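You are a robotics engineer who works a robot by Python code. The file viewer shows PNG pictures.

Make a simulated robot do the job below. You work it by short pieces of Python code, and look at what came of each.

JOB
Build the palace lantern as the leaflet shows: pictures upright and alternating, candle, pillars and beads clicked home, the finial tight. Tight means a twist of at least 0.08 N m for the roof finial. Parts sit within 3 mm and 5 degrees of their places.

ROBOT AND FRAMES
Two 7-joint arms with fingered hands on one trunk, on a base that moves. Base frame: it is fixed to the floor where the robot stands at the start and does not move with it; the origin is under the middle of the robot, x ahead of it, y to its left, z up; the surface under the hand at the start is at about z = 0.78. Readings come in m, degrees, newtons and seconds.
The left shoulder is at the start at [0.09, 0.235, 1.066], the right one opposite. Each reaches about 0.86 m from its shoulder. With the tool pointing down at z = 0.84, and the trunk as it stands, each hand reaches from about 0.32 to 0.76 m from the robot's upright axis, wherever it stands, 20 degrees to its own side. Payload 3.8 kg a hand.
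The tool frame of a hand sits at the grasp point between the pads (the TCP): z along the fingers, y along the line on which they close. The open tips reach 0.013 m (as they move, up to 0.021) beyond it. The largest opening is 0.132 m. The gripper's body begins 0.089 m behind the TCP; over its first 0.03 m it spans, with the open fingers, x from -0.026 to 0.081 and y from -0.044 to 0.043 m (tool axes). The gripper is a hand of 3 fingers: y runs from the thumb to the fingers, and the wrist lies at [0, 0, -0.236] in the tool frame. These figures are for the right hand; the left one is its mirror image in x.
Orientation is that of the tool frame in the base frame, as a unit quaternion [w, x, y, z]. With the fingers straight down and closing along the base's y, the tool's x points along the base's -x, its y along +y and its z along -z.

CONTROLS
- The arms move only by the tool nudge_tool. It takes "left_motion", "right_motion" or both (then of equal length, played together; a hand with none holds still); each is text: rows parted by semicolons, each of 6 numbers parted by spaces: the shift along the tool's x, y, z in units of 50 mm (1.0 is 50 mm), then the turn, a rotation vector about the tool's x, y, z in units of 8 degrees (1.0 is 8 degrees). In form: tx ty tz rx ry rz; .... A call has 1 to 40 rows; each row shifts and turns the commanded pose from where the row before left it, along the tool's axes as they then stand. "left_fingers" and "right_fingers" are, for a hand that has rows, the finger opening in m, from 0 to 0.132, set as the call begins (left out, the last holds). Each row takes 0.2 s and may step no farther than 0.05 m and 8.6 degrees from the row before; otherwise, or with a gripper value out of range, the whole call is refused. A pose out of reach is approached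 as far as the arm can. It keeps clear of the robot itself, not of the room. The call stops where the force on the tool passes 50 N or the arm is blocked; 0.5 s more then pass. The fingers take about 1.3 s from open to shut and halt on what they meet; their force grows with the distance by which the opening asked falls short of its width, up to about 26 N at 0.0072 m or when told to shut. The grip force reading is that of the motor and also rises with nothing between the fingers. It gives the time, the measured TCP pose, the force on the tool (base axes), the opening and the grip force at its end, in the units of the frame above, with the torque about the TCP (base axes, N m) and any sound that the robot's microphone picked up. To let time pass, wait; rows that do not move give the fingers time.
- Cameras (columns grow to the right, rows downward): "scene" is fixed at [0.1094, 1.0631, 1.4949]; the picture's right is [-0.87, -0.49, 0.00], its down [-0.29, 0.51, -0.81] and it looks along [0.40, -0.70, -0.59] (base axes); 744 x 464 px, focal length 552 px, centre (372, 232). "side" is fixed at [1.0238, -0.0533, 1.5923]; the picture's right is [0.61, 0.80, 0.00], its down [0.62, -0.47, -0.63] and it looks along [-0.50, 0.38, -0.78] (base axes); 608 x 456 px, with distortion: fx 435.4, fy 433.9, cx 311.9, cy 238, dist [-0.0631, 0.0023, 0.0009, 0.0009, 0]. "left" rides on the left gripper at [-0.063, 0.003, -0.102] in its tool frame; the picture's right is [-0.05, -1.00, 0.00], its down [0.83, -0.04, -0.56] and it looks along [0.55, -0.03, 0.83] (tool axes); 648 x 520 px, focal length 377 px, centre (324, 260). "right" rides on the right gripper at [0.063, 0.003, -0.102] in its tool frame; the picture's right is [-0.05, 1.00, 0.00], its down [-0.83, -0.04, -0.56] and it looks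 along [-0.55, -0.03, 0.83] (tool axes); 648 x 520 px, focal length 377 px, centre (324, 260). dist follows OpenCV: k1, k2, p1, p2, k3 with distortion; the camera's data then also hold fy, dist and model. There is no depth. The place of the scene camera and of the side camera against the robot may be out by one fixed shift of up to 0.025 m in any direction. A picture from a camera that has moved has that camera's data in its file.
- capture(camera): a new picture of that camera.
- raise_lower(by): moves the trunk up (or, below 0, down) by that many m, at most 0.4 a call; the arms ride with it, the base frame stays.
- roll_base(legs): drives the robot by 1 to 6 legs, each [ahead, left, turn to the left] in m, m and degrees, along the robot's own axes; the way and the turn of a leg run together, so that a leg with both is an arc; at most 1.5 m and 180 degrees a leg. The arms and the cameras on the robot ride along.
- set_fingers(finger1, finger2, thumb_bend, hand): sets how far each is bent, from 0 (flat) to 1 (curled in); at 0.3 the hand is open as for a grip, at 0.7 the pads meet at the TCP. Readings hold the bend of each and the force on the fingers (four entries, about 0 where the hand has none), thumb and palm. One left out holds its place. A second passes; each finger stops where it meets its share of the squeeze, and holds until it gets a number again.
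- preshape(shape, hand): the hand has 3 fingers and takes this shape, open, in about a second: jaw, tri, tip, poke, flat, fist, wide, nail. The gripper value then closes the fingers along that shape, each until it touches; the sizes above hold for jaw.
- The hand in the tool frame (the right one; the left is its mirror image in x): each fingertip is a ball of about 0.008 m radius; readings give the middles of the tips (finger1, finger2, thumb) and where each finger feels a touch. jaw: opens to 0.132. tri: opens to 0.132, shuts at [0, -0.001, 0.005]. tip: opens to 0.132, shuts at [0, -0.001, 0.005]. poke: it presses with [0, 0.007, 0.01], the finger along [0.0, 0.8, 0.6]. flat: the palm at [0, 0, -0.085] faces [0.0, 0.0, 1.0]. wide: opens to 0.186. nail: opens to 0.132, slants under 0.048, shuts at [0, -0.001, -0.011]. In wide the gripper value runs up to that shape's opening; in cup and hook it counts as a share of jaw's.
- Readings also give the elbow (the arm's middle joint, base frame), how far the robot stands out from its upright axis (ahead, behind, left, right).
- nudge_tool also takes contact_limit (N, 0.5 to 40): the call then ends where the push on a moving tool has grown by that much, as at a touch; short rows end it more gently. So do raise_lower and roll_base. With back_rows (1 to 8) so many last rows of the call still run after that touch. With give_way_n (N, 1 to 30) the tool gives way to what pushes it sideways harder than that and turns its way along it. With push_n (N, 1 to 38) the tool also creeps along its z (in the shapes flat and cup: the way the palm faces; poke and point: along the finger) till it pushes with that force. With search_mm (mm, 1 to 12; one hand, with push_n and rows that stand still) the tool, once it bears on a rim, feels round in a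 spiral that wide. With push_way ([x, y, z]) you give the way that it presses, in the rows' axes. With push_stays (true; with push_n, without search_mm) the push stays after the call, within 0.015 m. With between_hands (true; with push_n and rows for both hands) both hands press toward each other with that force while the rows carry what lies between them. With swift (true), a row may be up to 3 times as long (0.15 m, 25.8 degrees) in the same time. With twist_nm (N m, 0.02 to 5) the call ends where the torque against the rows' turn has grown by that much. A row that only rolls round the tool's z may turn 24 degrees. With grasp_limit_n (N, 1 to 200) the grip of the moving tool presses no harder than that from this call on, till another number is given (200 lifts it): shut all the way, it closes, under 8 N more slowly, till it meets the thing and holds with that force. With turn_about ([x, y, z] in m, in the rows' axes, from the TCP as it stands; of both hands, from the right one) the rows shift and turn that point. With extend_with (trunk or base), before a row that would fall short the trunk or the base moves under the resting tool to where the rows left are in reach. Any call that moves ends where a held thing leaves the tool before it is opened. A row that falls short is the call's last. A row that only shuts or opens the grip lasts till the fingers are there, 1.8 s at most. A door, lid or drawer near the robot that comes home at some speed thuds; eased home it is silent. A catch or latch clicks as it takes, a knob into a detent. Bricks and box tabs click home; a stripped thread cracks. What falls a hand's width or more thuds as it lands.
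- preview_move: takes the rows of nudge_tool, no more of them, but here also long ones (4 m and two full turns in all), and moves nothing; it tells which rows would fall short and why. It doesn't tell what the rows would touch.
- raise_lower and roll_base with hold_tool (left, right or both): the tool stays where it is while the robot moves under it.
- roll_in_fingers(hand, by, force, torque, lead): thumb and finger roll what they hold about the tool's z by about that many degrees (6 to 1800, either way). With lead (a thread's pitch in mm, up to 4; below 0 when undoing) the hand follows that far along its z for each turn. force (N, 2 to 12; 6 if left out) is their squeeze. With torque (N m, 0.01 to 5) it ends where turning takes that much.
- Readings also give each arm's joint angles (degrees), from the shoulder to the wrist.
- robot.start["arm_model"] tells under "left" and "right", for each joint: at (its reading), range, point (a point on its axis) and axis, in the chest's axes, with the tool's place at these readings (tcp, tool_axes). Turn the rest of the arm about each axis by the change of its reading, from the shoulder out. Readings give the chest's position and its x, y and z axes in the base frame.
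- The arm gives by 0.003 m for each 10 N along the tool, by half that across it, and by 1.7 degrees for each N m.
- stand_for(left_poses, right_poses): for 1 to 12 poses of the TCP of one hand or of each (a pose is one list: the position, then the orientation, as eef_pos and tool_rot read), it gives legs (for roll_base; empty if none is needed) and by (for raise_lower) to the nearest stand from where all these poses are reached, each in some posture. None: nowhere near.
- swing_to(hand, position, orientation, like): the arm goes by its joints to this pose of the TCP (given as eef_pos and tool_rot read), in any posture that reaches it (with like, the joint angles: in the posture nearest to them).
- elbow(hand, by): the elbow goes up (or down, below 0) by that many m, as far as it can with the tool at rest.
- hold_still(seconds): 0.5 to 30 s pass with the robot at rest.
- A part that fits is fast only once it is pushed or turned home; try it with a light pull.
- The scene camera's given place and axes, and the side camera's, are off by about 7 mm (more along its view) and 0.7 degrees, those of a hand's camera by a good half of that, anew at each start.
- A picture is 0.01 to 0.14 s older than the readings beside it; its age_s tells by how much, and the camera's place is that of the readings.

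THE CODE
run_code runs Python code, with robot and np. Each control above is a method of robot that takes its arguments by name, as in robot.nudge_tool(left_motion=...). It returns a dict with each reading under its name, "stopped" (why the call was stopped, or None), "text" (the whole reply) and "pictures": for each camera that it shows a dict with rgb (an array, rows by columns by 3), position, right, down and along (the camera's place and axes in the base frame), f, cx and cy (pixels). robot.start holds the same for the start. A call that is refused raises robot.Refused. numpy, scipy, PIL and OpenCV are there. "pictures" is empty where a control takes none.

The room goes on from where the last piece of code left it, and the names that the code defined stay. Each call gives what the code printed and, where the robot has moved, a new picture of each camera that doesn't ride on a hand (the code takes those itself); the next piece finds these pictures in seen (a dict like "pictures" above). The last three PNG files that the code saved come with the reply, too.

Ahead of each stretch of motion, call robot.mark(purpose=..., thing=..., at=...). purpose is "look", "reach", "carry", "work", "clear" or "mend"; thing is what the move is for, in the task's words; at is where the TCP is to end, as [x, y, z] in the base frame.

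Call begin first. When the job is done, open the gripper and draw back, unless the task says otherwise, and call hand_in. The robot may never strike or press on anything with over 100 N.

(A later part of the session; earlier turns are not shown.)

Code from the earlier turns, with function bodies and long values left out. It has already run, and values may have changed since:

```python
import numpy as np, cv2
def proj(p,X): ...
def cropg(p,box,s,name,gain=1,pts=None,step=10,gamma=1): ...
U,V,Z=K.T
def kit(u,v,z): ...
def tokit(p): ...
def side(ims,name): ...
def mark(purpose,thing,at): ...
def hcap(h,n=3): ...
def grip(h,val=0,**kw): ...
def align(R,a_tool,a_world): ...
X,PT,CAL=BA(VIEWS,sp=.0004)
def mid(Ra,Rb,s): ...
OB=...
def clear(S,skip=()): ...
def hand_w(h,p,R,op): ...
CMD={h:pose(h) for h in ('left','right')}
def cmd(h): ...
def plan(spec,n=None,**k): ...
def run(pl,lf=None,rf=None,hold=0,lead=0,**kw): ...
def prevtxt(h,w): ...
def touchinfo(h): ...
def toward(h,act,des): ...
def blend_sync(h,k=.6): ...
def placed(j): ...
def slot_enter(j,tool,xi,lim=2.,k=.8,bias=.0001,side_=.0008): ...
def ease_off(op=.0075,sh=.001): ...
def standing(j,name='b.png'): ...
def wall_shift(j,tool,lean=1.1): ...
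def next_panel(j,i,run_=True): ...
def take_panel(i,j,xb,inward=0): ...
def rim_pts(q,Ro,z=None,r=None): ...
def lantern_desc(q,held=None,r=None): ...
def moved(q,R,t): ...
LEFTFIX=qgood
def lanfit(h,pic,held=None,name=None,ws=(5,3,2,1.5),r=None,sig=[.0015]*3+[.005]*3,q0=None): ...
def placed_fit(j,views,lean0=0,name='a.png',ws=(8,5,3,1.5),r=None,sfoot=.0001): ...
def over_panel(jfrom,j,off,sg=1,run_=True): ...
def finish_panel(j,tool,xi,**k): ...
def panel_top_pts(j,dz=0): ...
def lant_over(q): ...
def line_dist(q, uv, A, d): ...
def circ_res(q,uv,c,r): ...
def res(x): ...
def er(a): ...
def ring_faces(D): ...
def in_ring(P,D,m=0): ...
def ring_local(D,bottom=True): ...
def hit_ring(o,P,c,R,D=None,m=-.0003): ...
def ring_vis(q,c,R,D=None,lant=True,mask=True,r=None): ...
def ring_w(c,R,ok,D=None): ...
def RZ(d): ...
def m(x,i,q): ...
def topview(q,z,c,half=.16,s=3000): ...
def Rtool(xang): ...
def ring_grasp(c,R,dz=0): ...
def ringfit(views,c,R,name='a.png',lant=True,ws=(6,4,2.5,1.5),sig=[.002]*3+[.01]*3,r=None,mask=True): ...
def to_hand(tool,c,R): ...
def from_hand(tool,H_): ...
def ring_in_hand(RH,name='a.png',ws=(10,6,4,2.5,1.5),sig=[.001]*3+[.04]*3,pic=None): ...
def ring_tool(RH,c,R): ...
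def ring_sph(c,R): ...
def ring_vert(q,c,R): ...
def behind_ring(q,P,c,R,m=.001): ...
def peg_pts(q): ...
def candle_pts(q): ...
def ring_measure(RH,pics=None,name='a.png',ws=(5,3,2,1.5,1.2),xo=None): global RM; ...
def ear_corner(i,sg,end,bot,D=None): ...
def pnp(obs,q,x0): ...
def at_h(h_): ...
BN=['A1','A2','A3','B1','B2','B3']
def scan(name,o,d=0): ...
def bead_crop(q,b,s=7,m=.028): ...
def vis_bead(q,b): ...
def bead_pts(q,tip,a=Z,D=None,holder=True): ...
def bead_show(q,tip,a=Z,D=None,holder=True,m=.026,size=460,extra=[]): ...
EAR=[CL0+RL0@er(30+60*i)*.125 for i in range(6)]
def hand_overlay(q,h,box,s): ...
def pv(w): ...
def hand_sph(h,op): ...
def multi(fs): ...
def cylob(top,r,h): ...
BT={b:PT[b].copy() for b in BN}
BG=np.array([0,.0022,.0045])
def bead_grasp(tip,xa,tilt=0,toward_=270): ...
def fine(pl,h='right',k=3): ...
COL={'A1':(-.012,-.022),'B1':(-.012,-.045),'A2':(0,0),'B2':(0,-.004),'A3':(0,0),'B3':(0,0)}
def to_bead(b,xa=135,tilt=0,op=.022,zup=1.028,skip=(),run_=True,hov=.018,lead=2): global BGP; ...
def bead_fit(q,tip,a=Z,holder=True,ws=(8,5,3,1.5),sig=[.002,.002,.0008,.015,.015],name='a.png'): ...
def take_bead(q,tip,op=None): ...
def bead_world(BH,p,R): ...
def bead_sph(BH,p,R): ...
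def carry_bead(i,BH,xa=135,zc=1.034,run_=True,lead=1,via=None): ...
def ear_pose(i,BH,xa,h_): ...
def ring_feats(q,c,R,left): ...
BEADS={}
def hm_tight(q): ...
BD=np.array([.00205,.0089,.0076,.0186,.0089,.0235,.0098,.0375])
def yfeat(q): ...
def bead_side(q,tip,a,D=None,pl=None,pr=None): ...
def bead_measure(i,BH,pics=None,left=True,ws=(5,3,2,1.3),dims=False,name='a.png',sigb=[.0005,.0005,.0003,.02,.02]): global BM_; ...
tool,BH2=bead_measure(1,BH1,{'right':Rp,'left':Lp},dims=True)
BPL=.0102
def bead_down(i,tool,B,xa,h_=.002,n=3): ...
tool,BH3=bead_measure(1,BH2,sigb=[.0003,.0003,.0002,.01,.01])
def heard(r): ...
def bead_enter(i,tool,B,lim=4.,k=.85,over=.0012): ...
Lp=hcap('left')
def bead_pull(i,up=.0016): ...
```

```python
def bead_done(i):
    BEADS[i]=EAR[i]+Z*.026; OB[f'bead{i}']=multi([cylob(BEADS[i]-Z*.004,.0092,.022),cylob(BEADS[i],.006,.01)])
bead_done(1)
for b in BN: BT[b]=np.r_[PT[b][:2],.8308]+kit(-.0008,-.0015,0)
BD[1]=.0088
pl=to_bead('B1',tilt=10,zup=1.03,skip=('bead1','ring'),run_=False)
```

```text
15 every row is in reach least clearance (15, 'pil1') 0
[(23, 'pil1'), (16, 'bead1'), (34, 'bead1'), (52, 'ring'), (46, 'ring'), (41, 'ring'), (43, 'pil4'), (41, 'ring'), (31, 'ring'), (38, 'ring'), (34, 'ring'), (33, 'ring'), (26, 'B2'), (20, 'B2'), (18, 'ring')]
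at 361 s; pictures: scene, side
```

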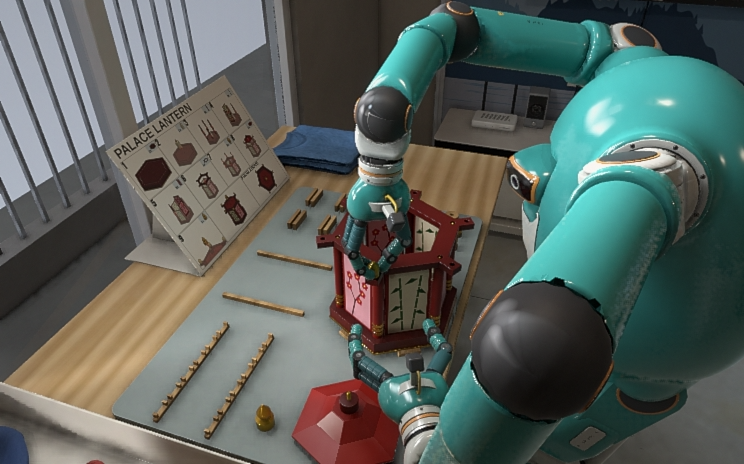

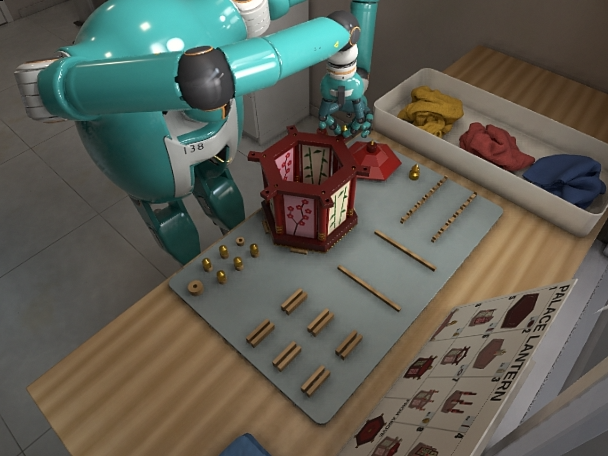

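```python
def to_bead(b,xa=135,tilt=0,op=.022,zup=1.034,own=None,run_=True,hov=.018,lead=2):
    global BGP
    blend_sync('right'); pc,Rc=cmd('right'); p,R=bead_grasp(BT[b],xa,tilt); BGP=(b,xa,tilt); off=kit(*COL[b],0)
    p0=np.r_[pc[:2],1.016]; up=np.r_[pc[:2],zup]; top=np.r_[(p+off)[:2],zup-.012]; d=np.linalg.norm((top-up)[:2]); m=up+(top-up)*max(.5,1-.06/d); m[2]=zup
    w=[(p0,Rc,.03),(up,Rc,.03),(m,mid(Rc,R,.6)),(np.r_[top[:2],.97],mid(Rc,R,.85)),(p+off*.8+Z*.07,R),(p+Z*hov,R,.03)]
    n,t=prevtxt('right',w); pl=plan({'right':w},blend=.03); P=fine(pl)
    cl=[clear(hand_w('right',*a,op),(b,)+((f'bead{own}','ring') if np.linalg.norm((a[0]-pc)[:2])<.0015 else ())) for a in P]; print(n,t,'least clearance',min(cl),int(np.argmin([c[0] for c in cl]))//3)
    if not run_: print(cl[:9],[tokit(a[0]).round(3) for a in pl['right'][:3]]); return pl
    assert 'fall short' not in t and min(cl)[0]>=5
    mark('reach','bead',p); return run(pl,rf=op,lead=lead,hold=1)
r=to_bead('B1',tilt=10,own=1)
q=CAL('right',hcap('right')); tip,ax=bead_fit(q,BT['B1'],sig=[.002,.002,.0001,.01,.01])
Lp=hcap('left'); cropg(Lp,(185,0,645,120),4,'b.png',2)
```

```text
15 every row is in reach least clearance (7, 'bead1') 1
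t 365.8 stopped: 
  right kit [0.4849 0.1301 0.8414] F [0.0, -0.2, 0.4] T [0.0, 0.0, 0.02] open 0.0223 grip 0.1 q [87, 53, -86, 124, 76, -66, 47]
   lag right [1.1 1.5 1.2] [0.01 0.01 0.1 ]
bead middle in hand [-1.89 -2.12 23.26] axis lean [7.63 6.79] sd [0.09 0.05 0.16] [0.27 0.24] e 0.12 47
at 366 s; pictures: scene, side, a.png, b.png
```

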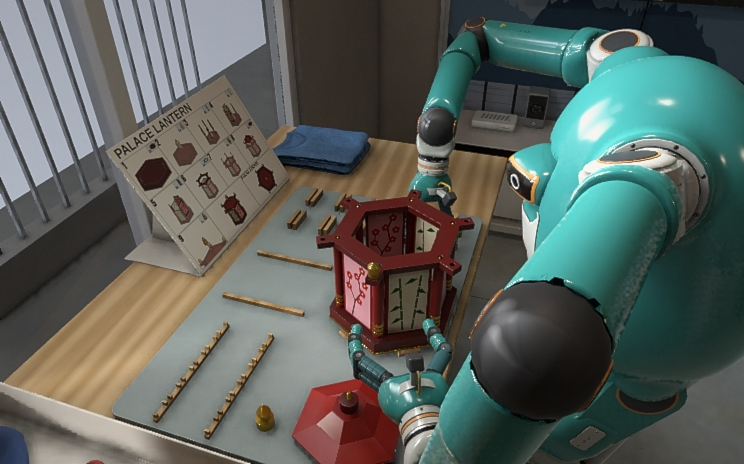

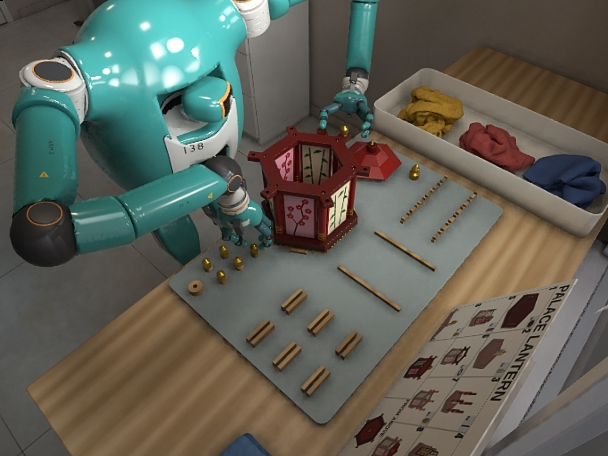

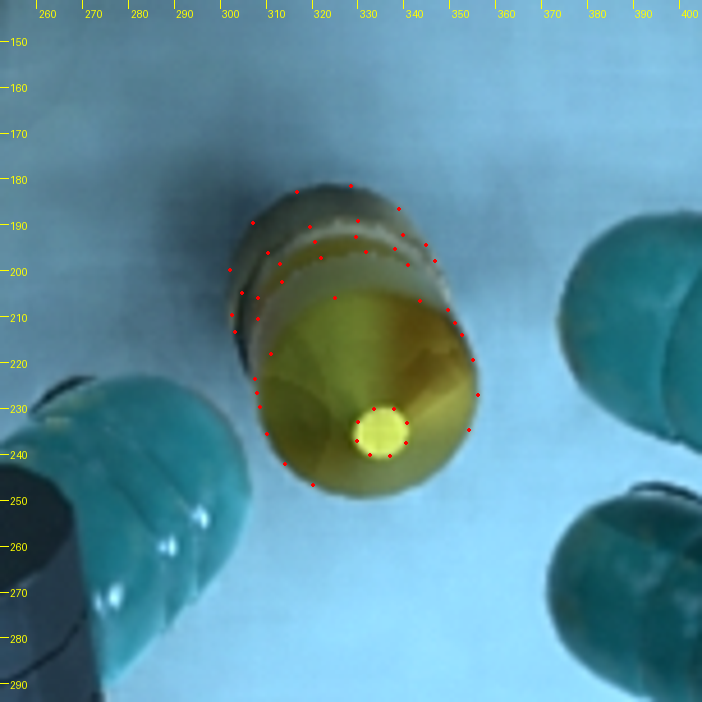

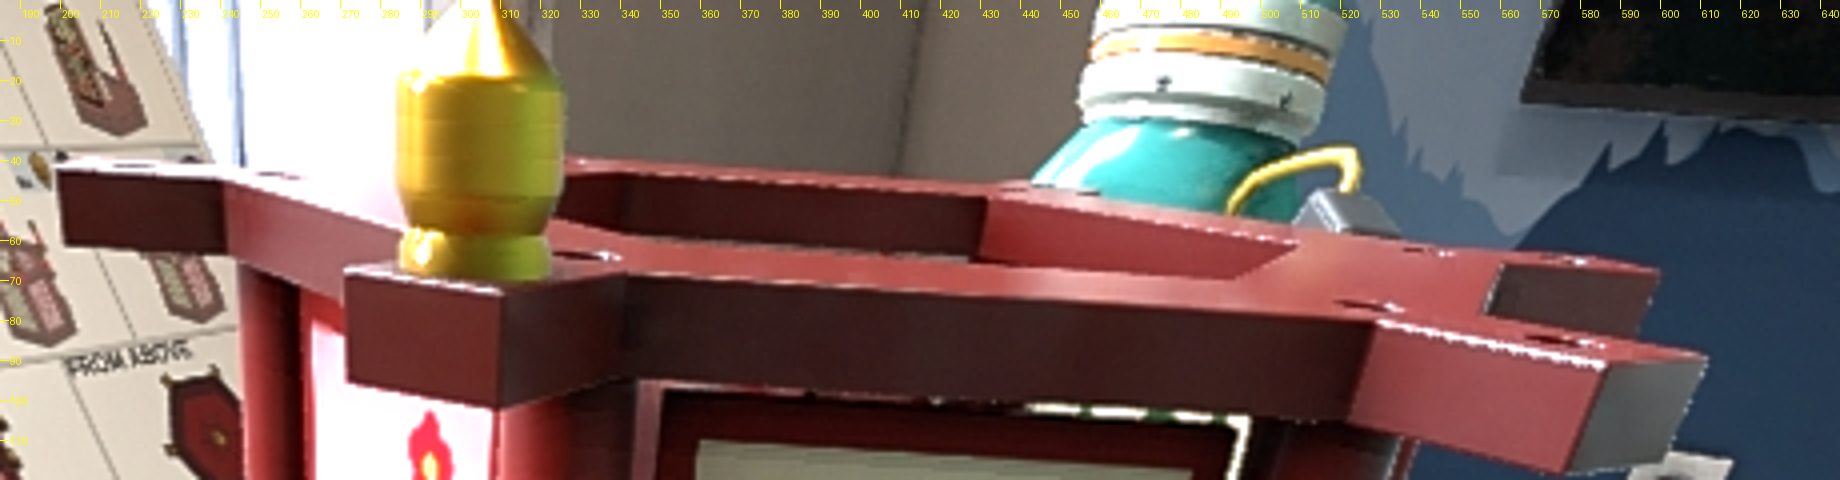

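```python
def take_bead(q,tip,op=None,dz=0):
    b,xa,tilt=BGP; pd_,Rd_=toward('right',q['tool'],bead_grasp(tip+Z*dz,xa,tilt)); pc,Rc=cmd('right'); h0=pc[2]-pd_[2]
    r=run({'right':[(pd_+Z*h0*s+(pc-pd_)*[1,1,0]*k,Rc) for s,k in ((.75,.25),(.4,0),(.12,0),(0,0))]},rf=op,hold=1)
    q=CAL('right',hcap('right')); H_=q['tool']; t_,a_=bead_fit(q,tip,ws=(6,4,2.5,1.5),name=None,sig=[.002,.002,.0001,.01,.01]); d=H_[1].T@(t_+Z*dz-a_*.0128-H_[0])-BG
    if np.abs(d).max()>.0018: print('off',d); return None
    r=grip('right',0,grasp_limit_n=16); touchinfo('right')
    q=CAL('right',hcap('right')); t_,a_=bead_fit(q,t_,a_,False,ws=(6,4,2.5,1.5),sig=[.001,.001,.0001,.02,.02],name='c.png')
    return q['tool'][1].T@(t_-q['tool'][0]),q['tool'][1].T@a_
def ear_pose(i,BH,xa,h_):
    R=align(Rtool(xa),BH[1],Z); return EAR[i]+Z*(BD[5]+h_)-R@BH[0],R
def refit_in_hand(BH,pic,name=None):
    q=CAL('right',pic); q['hm']=hm_tight(q); t_,a_=bead_fit(q,*bead_world(BH,*q['tool']),False,ws=(7,4,2.5,1.5),sig=[.001,.001,.0001,.03,.03],name=name)
    return q['tool'][1].T@(t_-q['tool'][0]),q['tool'][1].T@a_
BH=take_bead(q,tip,dz=-.0007)
if BH is not None: pl=carry_bead(2,BH,run_=False)
```

```text
t 366.9 stopped: 
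  right kit [0.4833 0.127  0.8208] F [0.2, 0.2, 0.3] T [-0.05, 0.0, 0.01] open 0.0223 grip 0.0 q [85, 52, -88, 124, 73, -65, 47]
   lag right [ 1.4 -0.6  0.6] [ 0.11 -0.04  0.09]
bead middle in hand [0.35 2.77 3.25] axis lean [7.95 6.85] sd [0.09 0.05 0.16] [0.27 0.27] e 0.15 46
t 368.0 stopped: 
  right kit [0.4834 0.1269 0.8209] F [0.09, 0.0, 0.31] T [0.03, 0.01, 0.02] open 0.0098 grip 15.7 q [85, 52, -88, 124, 73, -65, 47]
right open 0.0098 forces [5.7, 5.6, 0.0, 0.1, 10.7, 0.0] 
 tips [[12.3, 11.5, 4.7], [-11.7, 11.0, 5.5], [-0.6, -12.9, 3.9]] 
 touch [[6.0, 9.7, 4.1], [-7.1, 7.3, 5.7], [0.1, -8.1, 4.1]]
bead middle in hand [0.25 1.63 3.2 ] axis lean [6.64 8.14] sd [0.13 0.19 0.17] [0.59 0.82] e 0.31 19
16 every row is in reach least clearance: bead (22, 'B2') hand (15, 'ring')
[(27, 'B2'), (22, 'B2'), (38, 'B2'), (73, 'ring'), (70, 'ring'), (65, 'ring'), (51, 'ring'), (46, 'ring'), (31, 'ring'), (31, 'ring'), (31, 'ring'), (28, 'ring')] [(16, 'B2'), (18, 'B2'), (23, 'B2'), (33, 'ring'), (38, 'ring'), (48, 'ring'), (58, 'ring'), (54, 'ring'), (53, 'ring'), (47, 'ring'), (44, 'pil3'), (45, 'ring'), (43, 'pil2'), (34, 'ring'), (23, 'ring'), (17, 'ring')]
at 368 s; pictures: scene, side, c.png
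```

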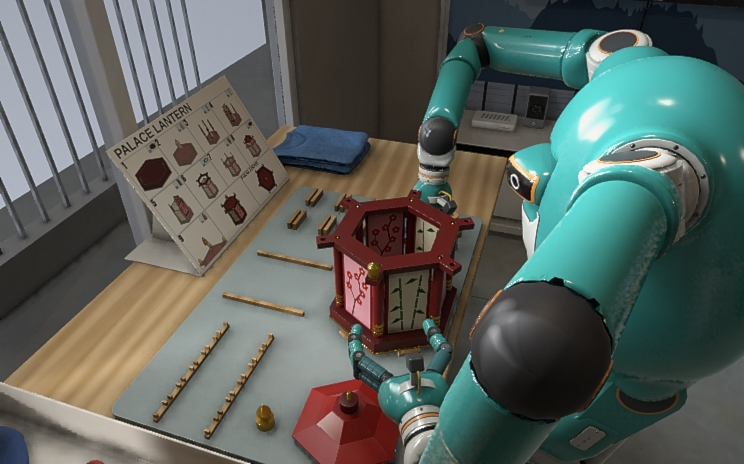

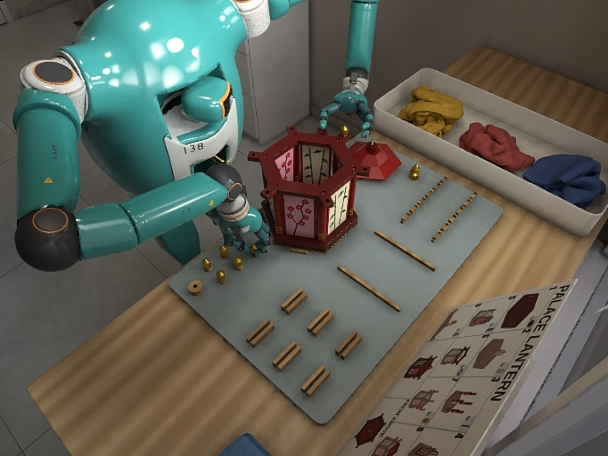

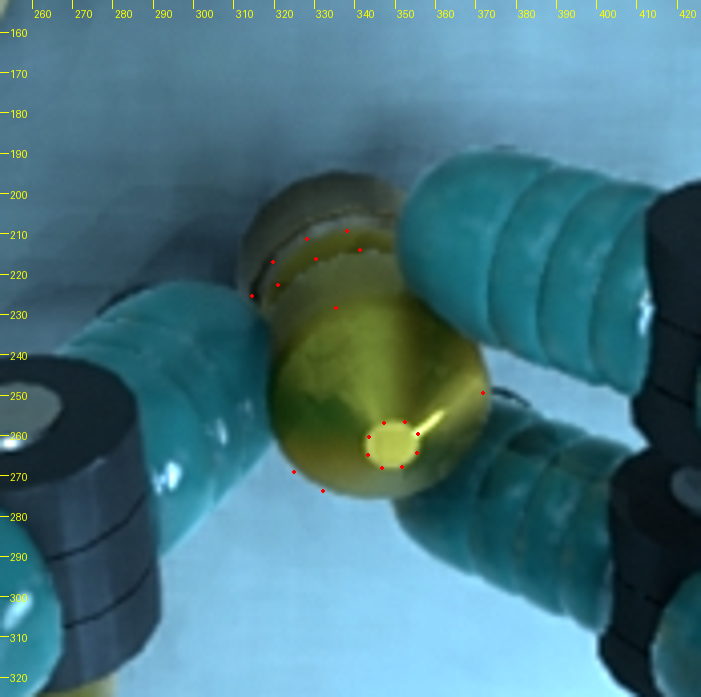

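```python
r=carry_bead(2,BH); touchinfo('right')
pics={h:hcap(h) for h in ('right','left')}
BH1=refit_in_hand(BH,pics['right'])
tool,BH2=bead_measure(2,BH1,pics,sigb=[.0007,.0005,.001,.02,.02])
```

```text
16 every row is in reach least clearance: bead (22, 'B2') hand (15, 'ring')
t 372.0 stopped: 
  right kit [0.3911 0.3621 1.0061] F [-0.87, -0.1, 0.22] T [0.0, 0.0, 0.0] open 0.0097 grip 16.4 q [121, 18, -78, 108, 100, -70, 71]
   lag right [-0.5 -0.1  1. ] [0.2  0.18 0.22]
right open 0.0097 forces [7.3, 8.4, 0.0, 0.0, 12.3, 0.0] 
 tips [[11.8, 11.5, 4.6], [-11.7, 11.0, 5.5], [0.5, -12.4, 3.4]] 
 touch [[8.1, 8.0, 3.3], [-6.6, 8.0, 4.7], [0.2, -6.5, 4.0]]
bead middle in hand [-0.28  3.72  3.39] axis lean [4.18 5.54] sd [0.17 0.21 0.19] [0.83 1.15] e 0.29 20
ring seen off by [-1.02 -0.93  1.6 ] [-0.01  0.09  0.5 ] e 0.16 65
peg end off the hole [1.96 3.24 4.09] lean [ 0.31 -3.13] | in hand [0.05 3.56 2.81] [4.45 6.21] e 0.19 [17, 19]
at 372 s; pictures: scene, side, a.png
```

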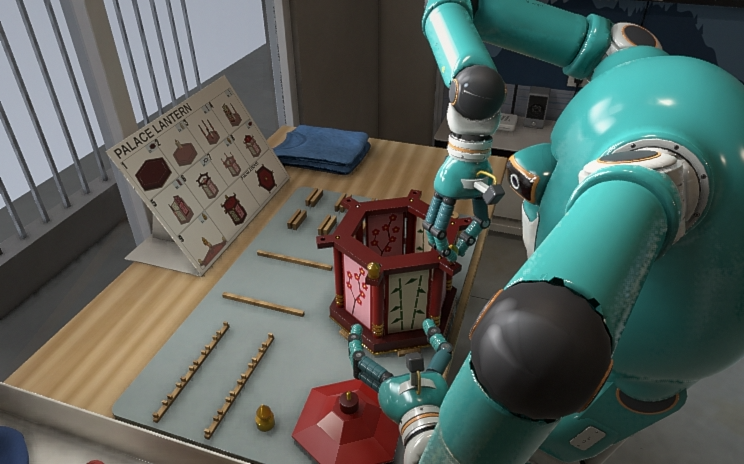

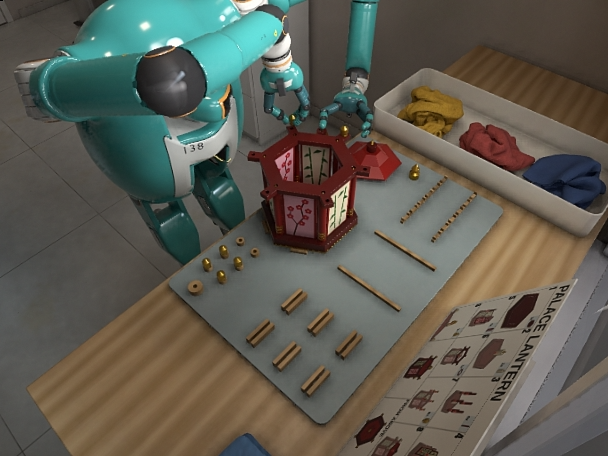

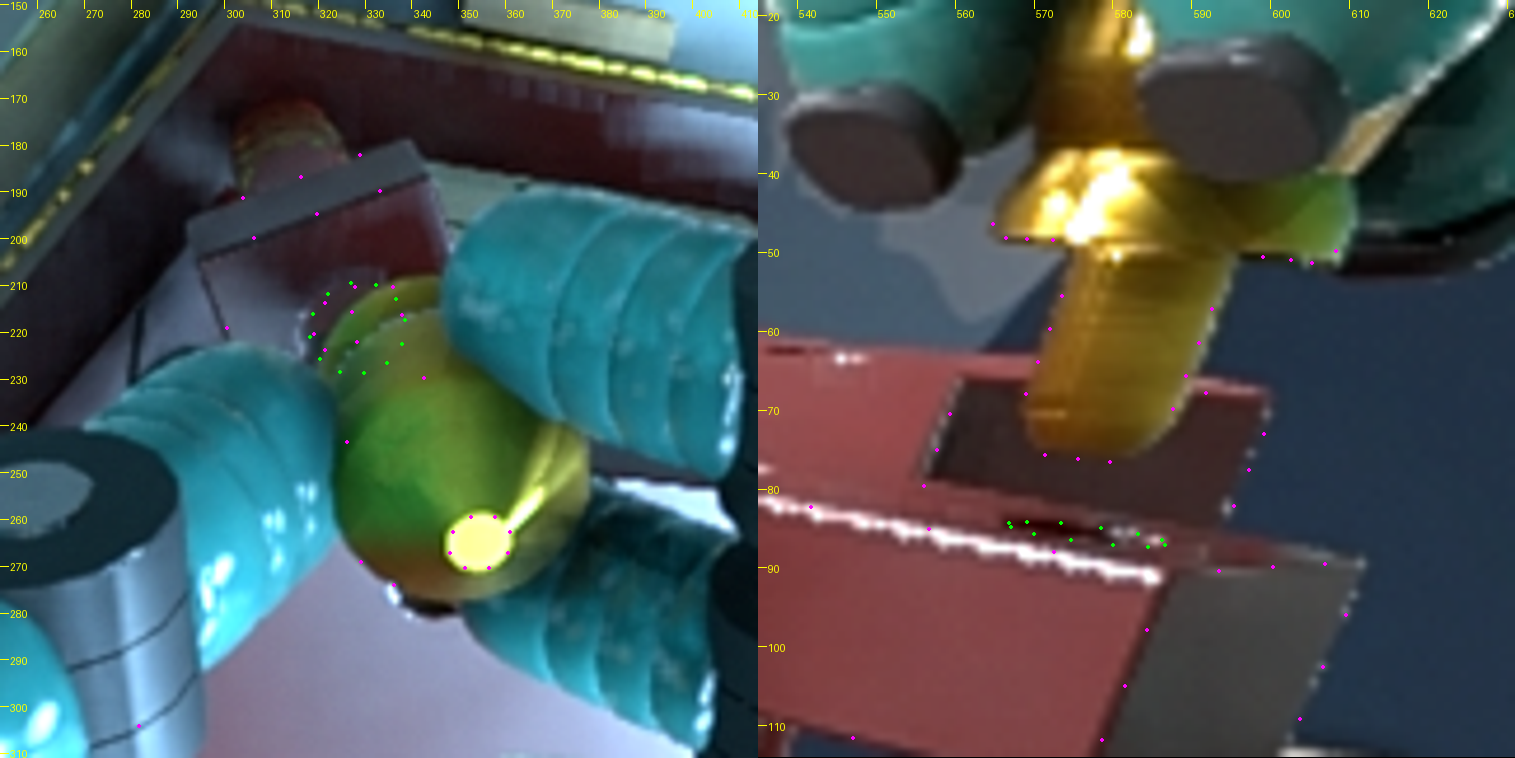

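```python
r=bead_down(2,tool,BH2,135)
tool,BH3=bead_measure(2,BH2,sigb=[.0003,.0003,.0003,.01,.01])
```

```text
t 373.1 stopped: 
  right kit [0.3903 0.3602 1.0029] F [0.17, -0.23, -0.31] T [0.0, -0.01, -0.04] open 0.0097 grip 16.2 q [122, 16, -78, 106, 101, -73, 70]
   lag right [ 0.8 -0.1 -0.3] [0.13 0.1  0.2 ]
ring seen off by [-0.32 -0.53 -0.13] [-0.15 -0.02  0.32] e 0.21 76
peg end off the hole [ 0.79 -0.3   2.37] lean [-0.3  -0.22] | in hand [0.02 3.63 2.8 ] [4.56 5.86] e 0.19 [17, 19]
at 373 s; pictures: scene, side, a.png
```

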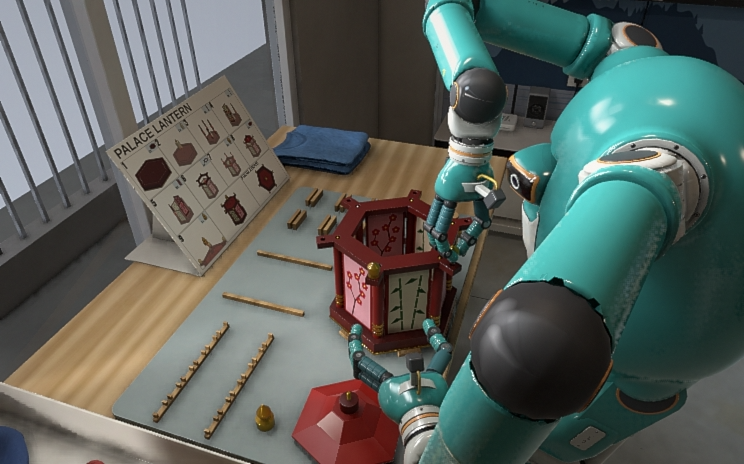

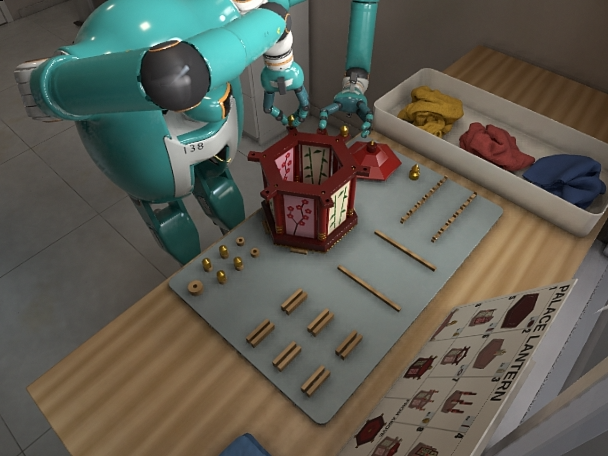

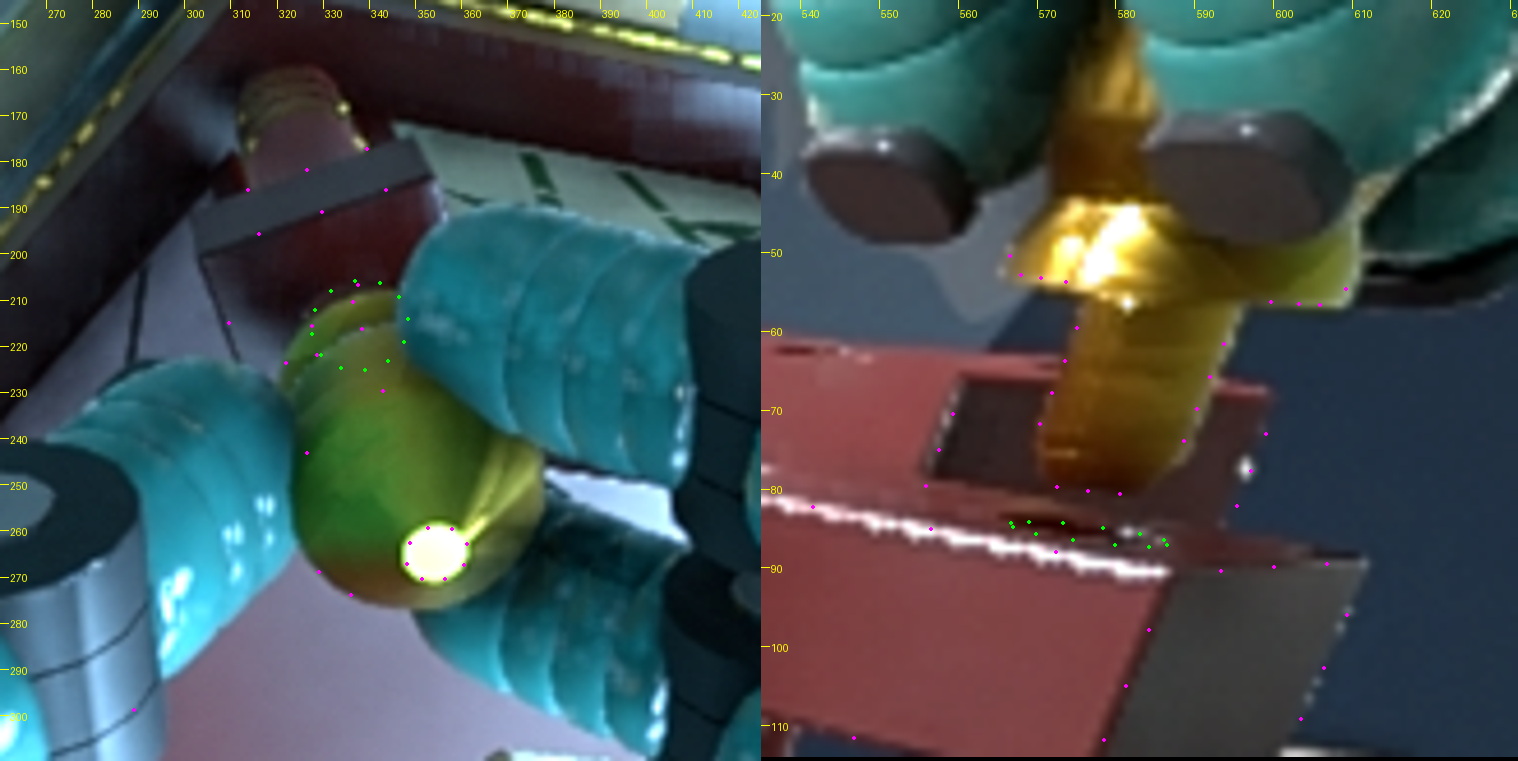

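```python
r=bead_enter(2,tool,BH3); touchinfo('right')
if heard(r): r=bead_pull(2)
else:
    Lp=hcap('left'); cropg(Lp,(185,0,645,120),4,'a.png',2)
```

```text
t 375.1 stopped:  | heard: snap
  right kit [0.3899 0.3595 0.9903] F [-0.7, -0.3, 3.0] T [-0.01, 0.04, 0.02] open 0.01 grip 15.9 q [121, 15, -79, 107, 100, -72, 71]
   lag right [ 1.  -1.1  0.8] [0.13 0.1  0.2 ]
commanded foot height -1.2 ['heard: snap']
right open 0.01 forces [7.4, 10.2, 0.1, 0.0, 13.8, 0.0] 
 tips [[11.8, 11.5, 4.6], [-11.7, 11.0, 5.5], [0.5, -12.4, 3.4]] 
 touch [[8.4, 8.2, 3.9], [-7.8, 9.1, 6.2], [0.0, -6.2, 3.4]]
t 376.0 stopped: 
  right kit [0.3899 0.3595 0.9905] F [0.25, 0.21, 0.87] T [-0.04, 0.0, -0.03] open 0.01 grip 16.0 q [121, 15, -79, 107, 100, -72, 71]
   lag right [ 0.5 -0.6 -1. ] [0.1  0.07 0.15]
[]
at 376 s; pictures: scene, side, b.png
```

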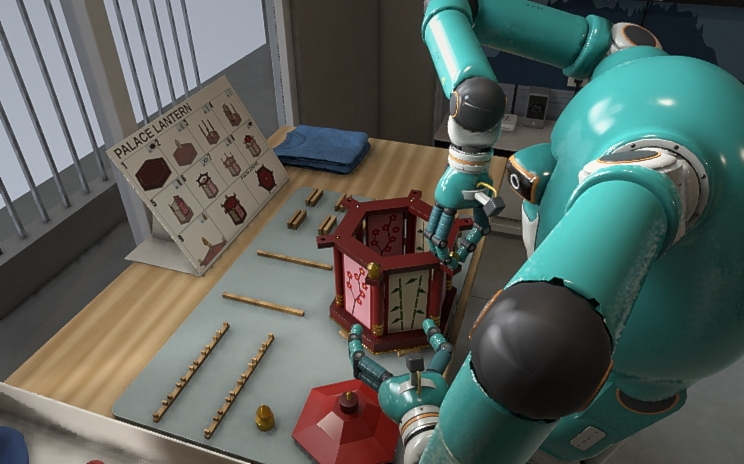

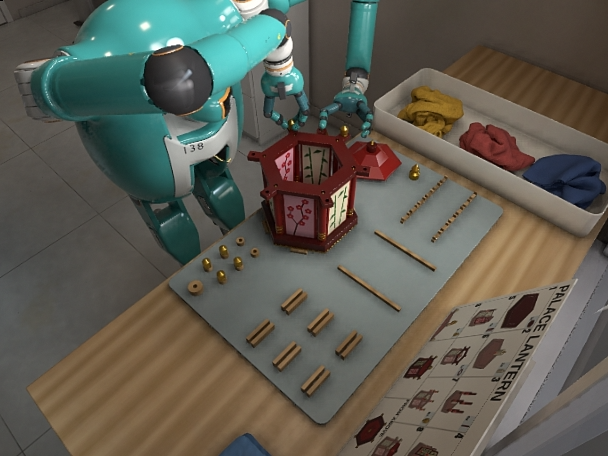

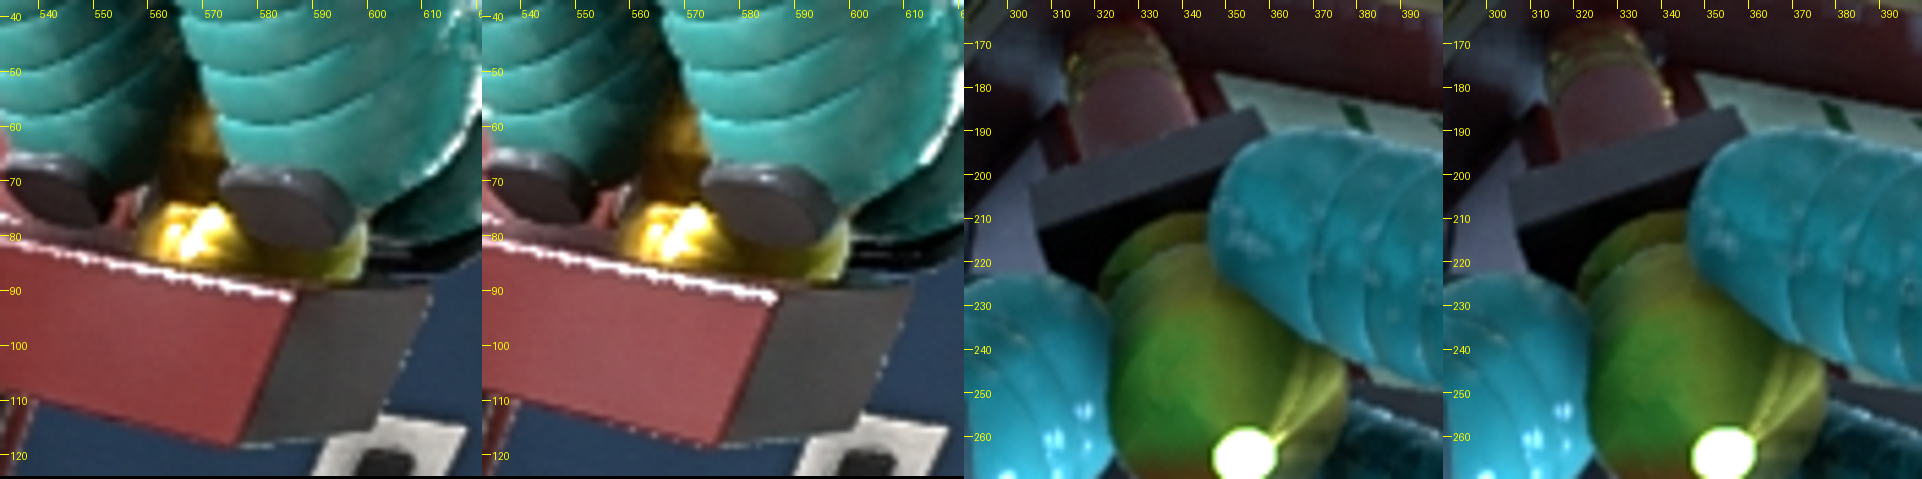

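```python
r=bead_pull(2,.0016)
```

```text
t 376.9 stopped: 
  right kit [0.3896 0.3605 0.9931] F [0.64, 0.19, -0.53] T [-0.02, 0.0, -0.01] open 0.01 grip 16.2 q [121, 15, -79, 107, 100, -72, 71]
   lag right [0.  0.7 0.5] [0.07 0.05 0.11]
[]
at 377 s; pictures: scene, side, b.png
```

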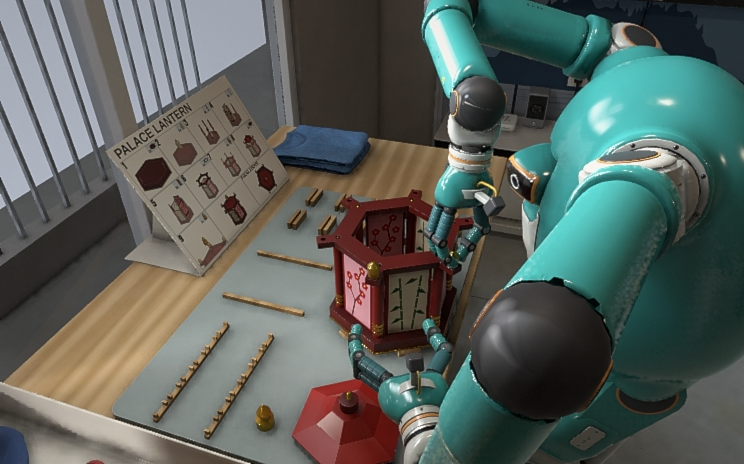

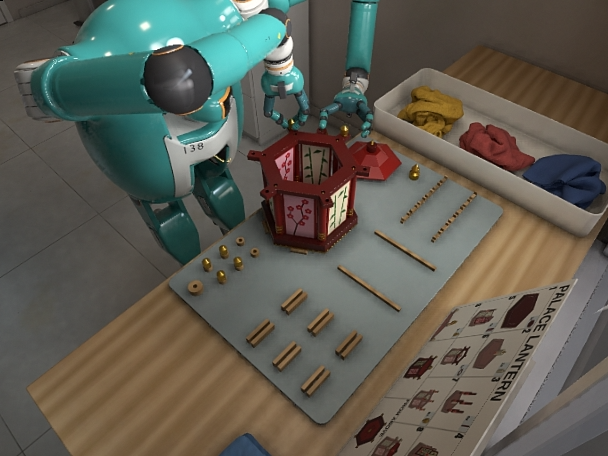

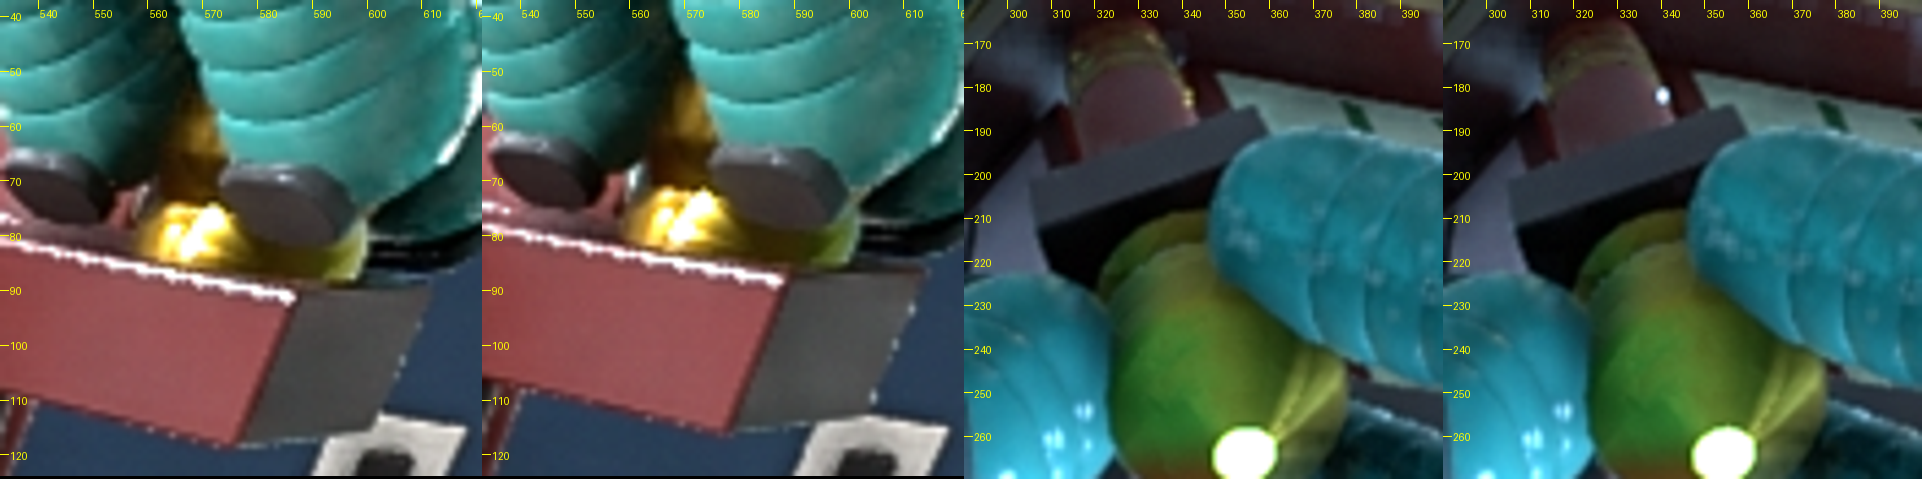

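```python
bead_done(2)
r=to_bead('B2',own=2)
q=CAL('right',hcap('right')); tip,ax=bead_fit(q,BT['B2'],sig=[.002,.002,.0001,.01,.01],name='a.png')
d=q['tool'][1].T@(tip-Z*.0128-q['tool'][0]); assert np.linalg.norm(d[:2]-BG[:2])<.005
BH=take_bead(q,tip,dz=.0003)
if BH is not None: pl=carry_bead(0,BH,xa=170,run_=False)
```

```text
14 every row is in reach least clearance (9, 'bead2') 1
t 381.3 stopped: 
  right kit [0.4844 0.0796 0.8405] F [-0.7, 0.0, -0.3] T [0.03, 0.02, 0.01] open 0.0229 grip 0.1 q [91, 55, -92, 126, 78, -72, 47]
   lag right [0.9 0.7 0. ] [0.   0.   0.12]
bead middle in hand [ 0.47  2.1  22.54] axis lean [1.02 0.09] sd [0.11 0.09 0.19] [0.35 0.36] e 0.22 47
t 382.6 stopped: 
  right kit [0.4835 0.0793 0.8234] F [-0.2, 0.3, 0.1] T [0.03, 0.02, -0.04] open 0.0229 grip 0.1 q [90, 53, -92, 125, 76, -71, 47]
   lag right [ 0.5 -0.1  0.6] [0.   0.   0.12]
bead middle in hand [0.15 2.05 5.44] axis lean [ 0.82 -0.13] sd [0.11 0.08 0.16] [0.35 0.27] e 0.18 45
t 383.7 stopped: 
  right kit [0.4836 0.0795 0.8235] F [0.4, -0.04, 0.38] T [0.02, -0.05, 0.01] open 0.0078 grip 16.6 q [90, 53, -92, 125, 76, -71, 47]
right open 0.0078 forces [5.2, 6.0, 0.0, 0.1, 10.4, 0.1] 
 tips [[12.3, 11.2, 5.4], [-12.2, 10.5, 5.5], [0.0, -11.8, 3.6]] 
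 touch [[6.7, 8.2, 5.2], [-6.9, 6.9, 5.3], [-0.1, -6.9, 3.5]]
bead middle in hand [0.34 1.79 5.55] axis lean [0.66 2.31] sd [0.13 0.18 0.17] [0.5 0.8] e 0.15 15
16 every row is in reach least clearance: bead (25, 'ring') hand (19, 'A2')
[(29, 'A2'), (34, 'B3'), (59, 'B3'), (80, 'ring'), (75, 'ring'), (63, 'ring'), (37, 'ring'), (34, 'ring'), (29, 'ring'), (28, 'ring'), (28, 'ring'), (26, 'ring')] [(19, 'A2'), (22, 'A2'), (35, 'B3'), (41, 'ring'), (43, 'ring'), (54, 'ring'), (57, 'ring'), (47, 'ring'), (47, 'ring'), (47, 'ring'), (46, 'ring'), (46, 'ring'), (44, 'pil0'), (38, 'ring'), (27, 'ring'), (20, 'ring')]
at 384 s; pictures: scene, side, a.png, c.png
```

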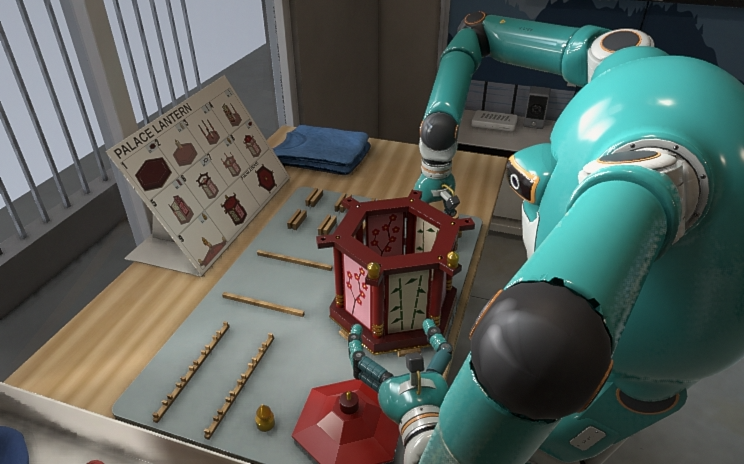

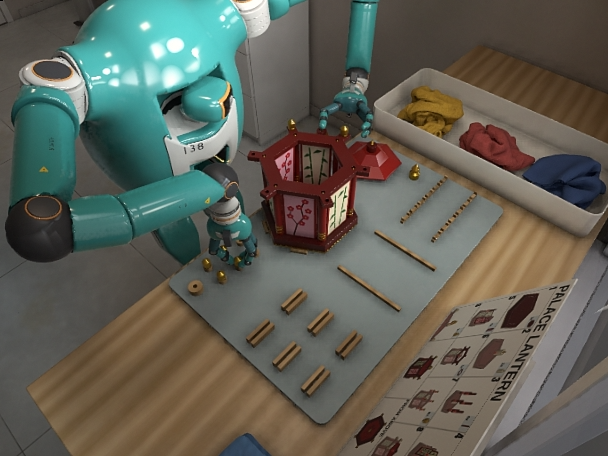

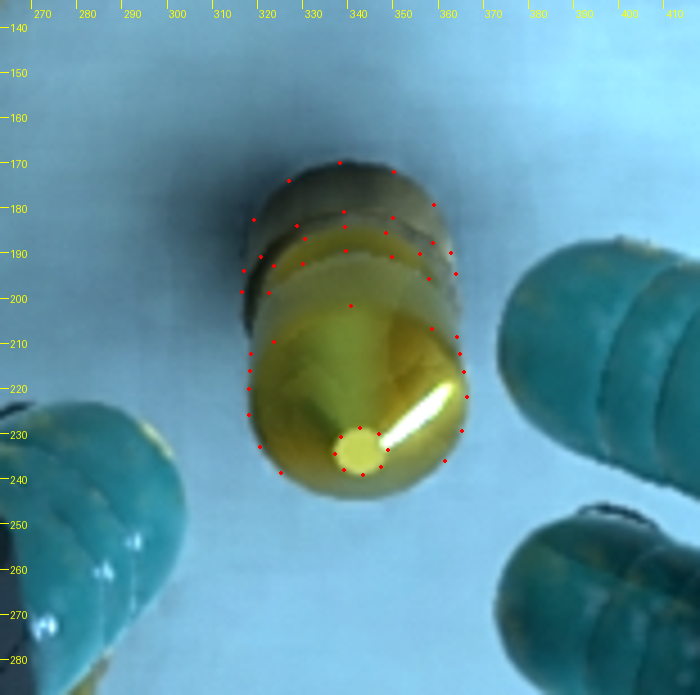

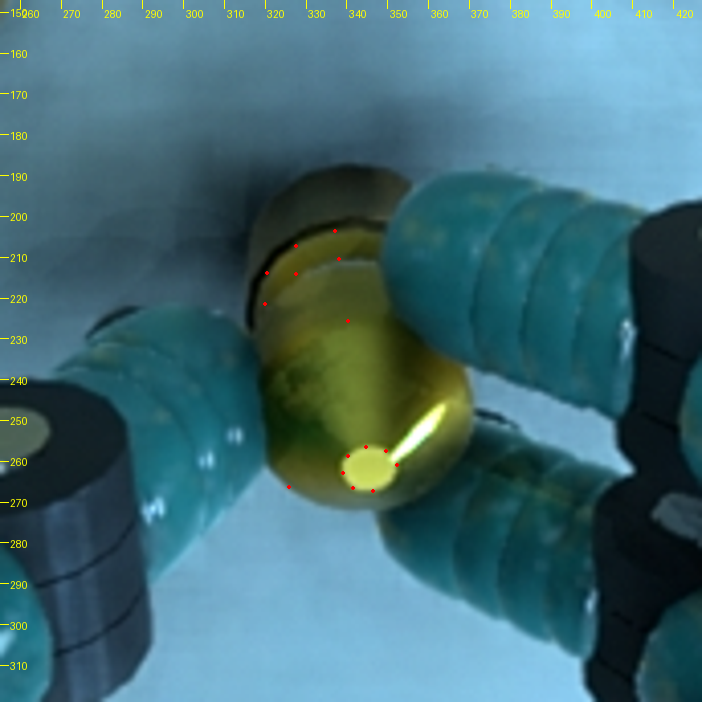

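```python
r=carry_bead(0,BH); touchinfo('right')
pics={h:hcap(h) for h in ('right','left')}
BH1=refit_in_hand(BH,pics['right'])
tool,BH2=bead_measure(0,BH1,pics,sigb=[.0007,.0005,.001,.02,.02])
```

```text
16 every row is in reach least clearance: bead (25, 'ring') hand (19, 'A2')
t 387.7 stopped: 
  right kit [0.6081 0.3628 1.0086] F [-0.03, 0.26, -0.37] T [-0.02, -0.02, -0.01] open 0.0069 grip 11.4 q [117, 9, -80, 57, 104, -86, 27]
   lag right [0.  0.8 0.9] [-0.03 -0.07  0.23]
right open 0.0069 forces [7.0, 7.4, 0.1, 0.0, 10.5, 0.0] 
 tips [[12.3, 11.2, 5.4], [-12.2, 10.5, 5.5], [0.0, -11.8, 3.6]] 
 touch [[6.8, 7.7, 5.0], [-6.8, 7.5, 5.5], [0.0, -6.6, 5.1]]
bead middle in hand [0.78 1.39 5.54] axis lean [-3.16  6.15] sd [0.17 0.18 0.17] [0.93 0.91] e 0.13 19
ring seen off by [-0.76 -0.12  0.33] [-0.51  0.15 -0.39] e 0.34 45
peg end off the hole [1.8  1.07 3.58] lean [-0.43 -1.06] | in hand [-0.06  2.48  5.67] [0.38 1.52] e 0.22 [21, 19]
at 388 s; pictures: scene, side, a.png
```

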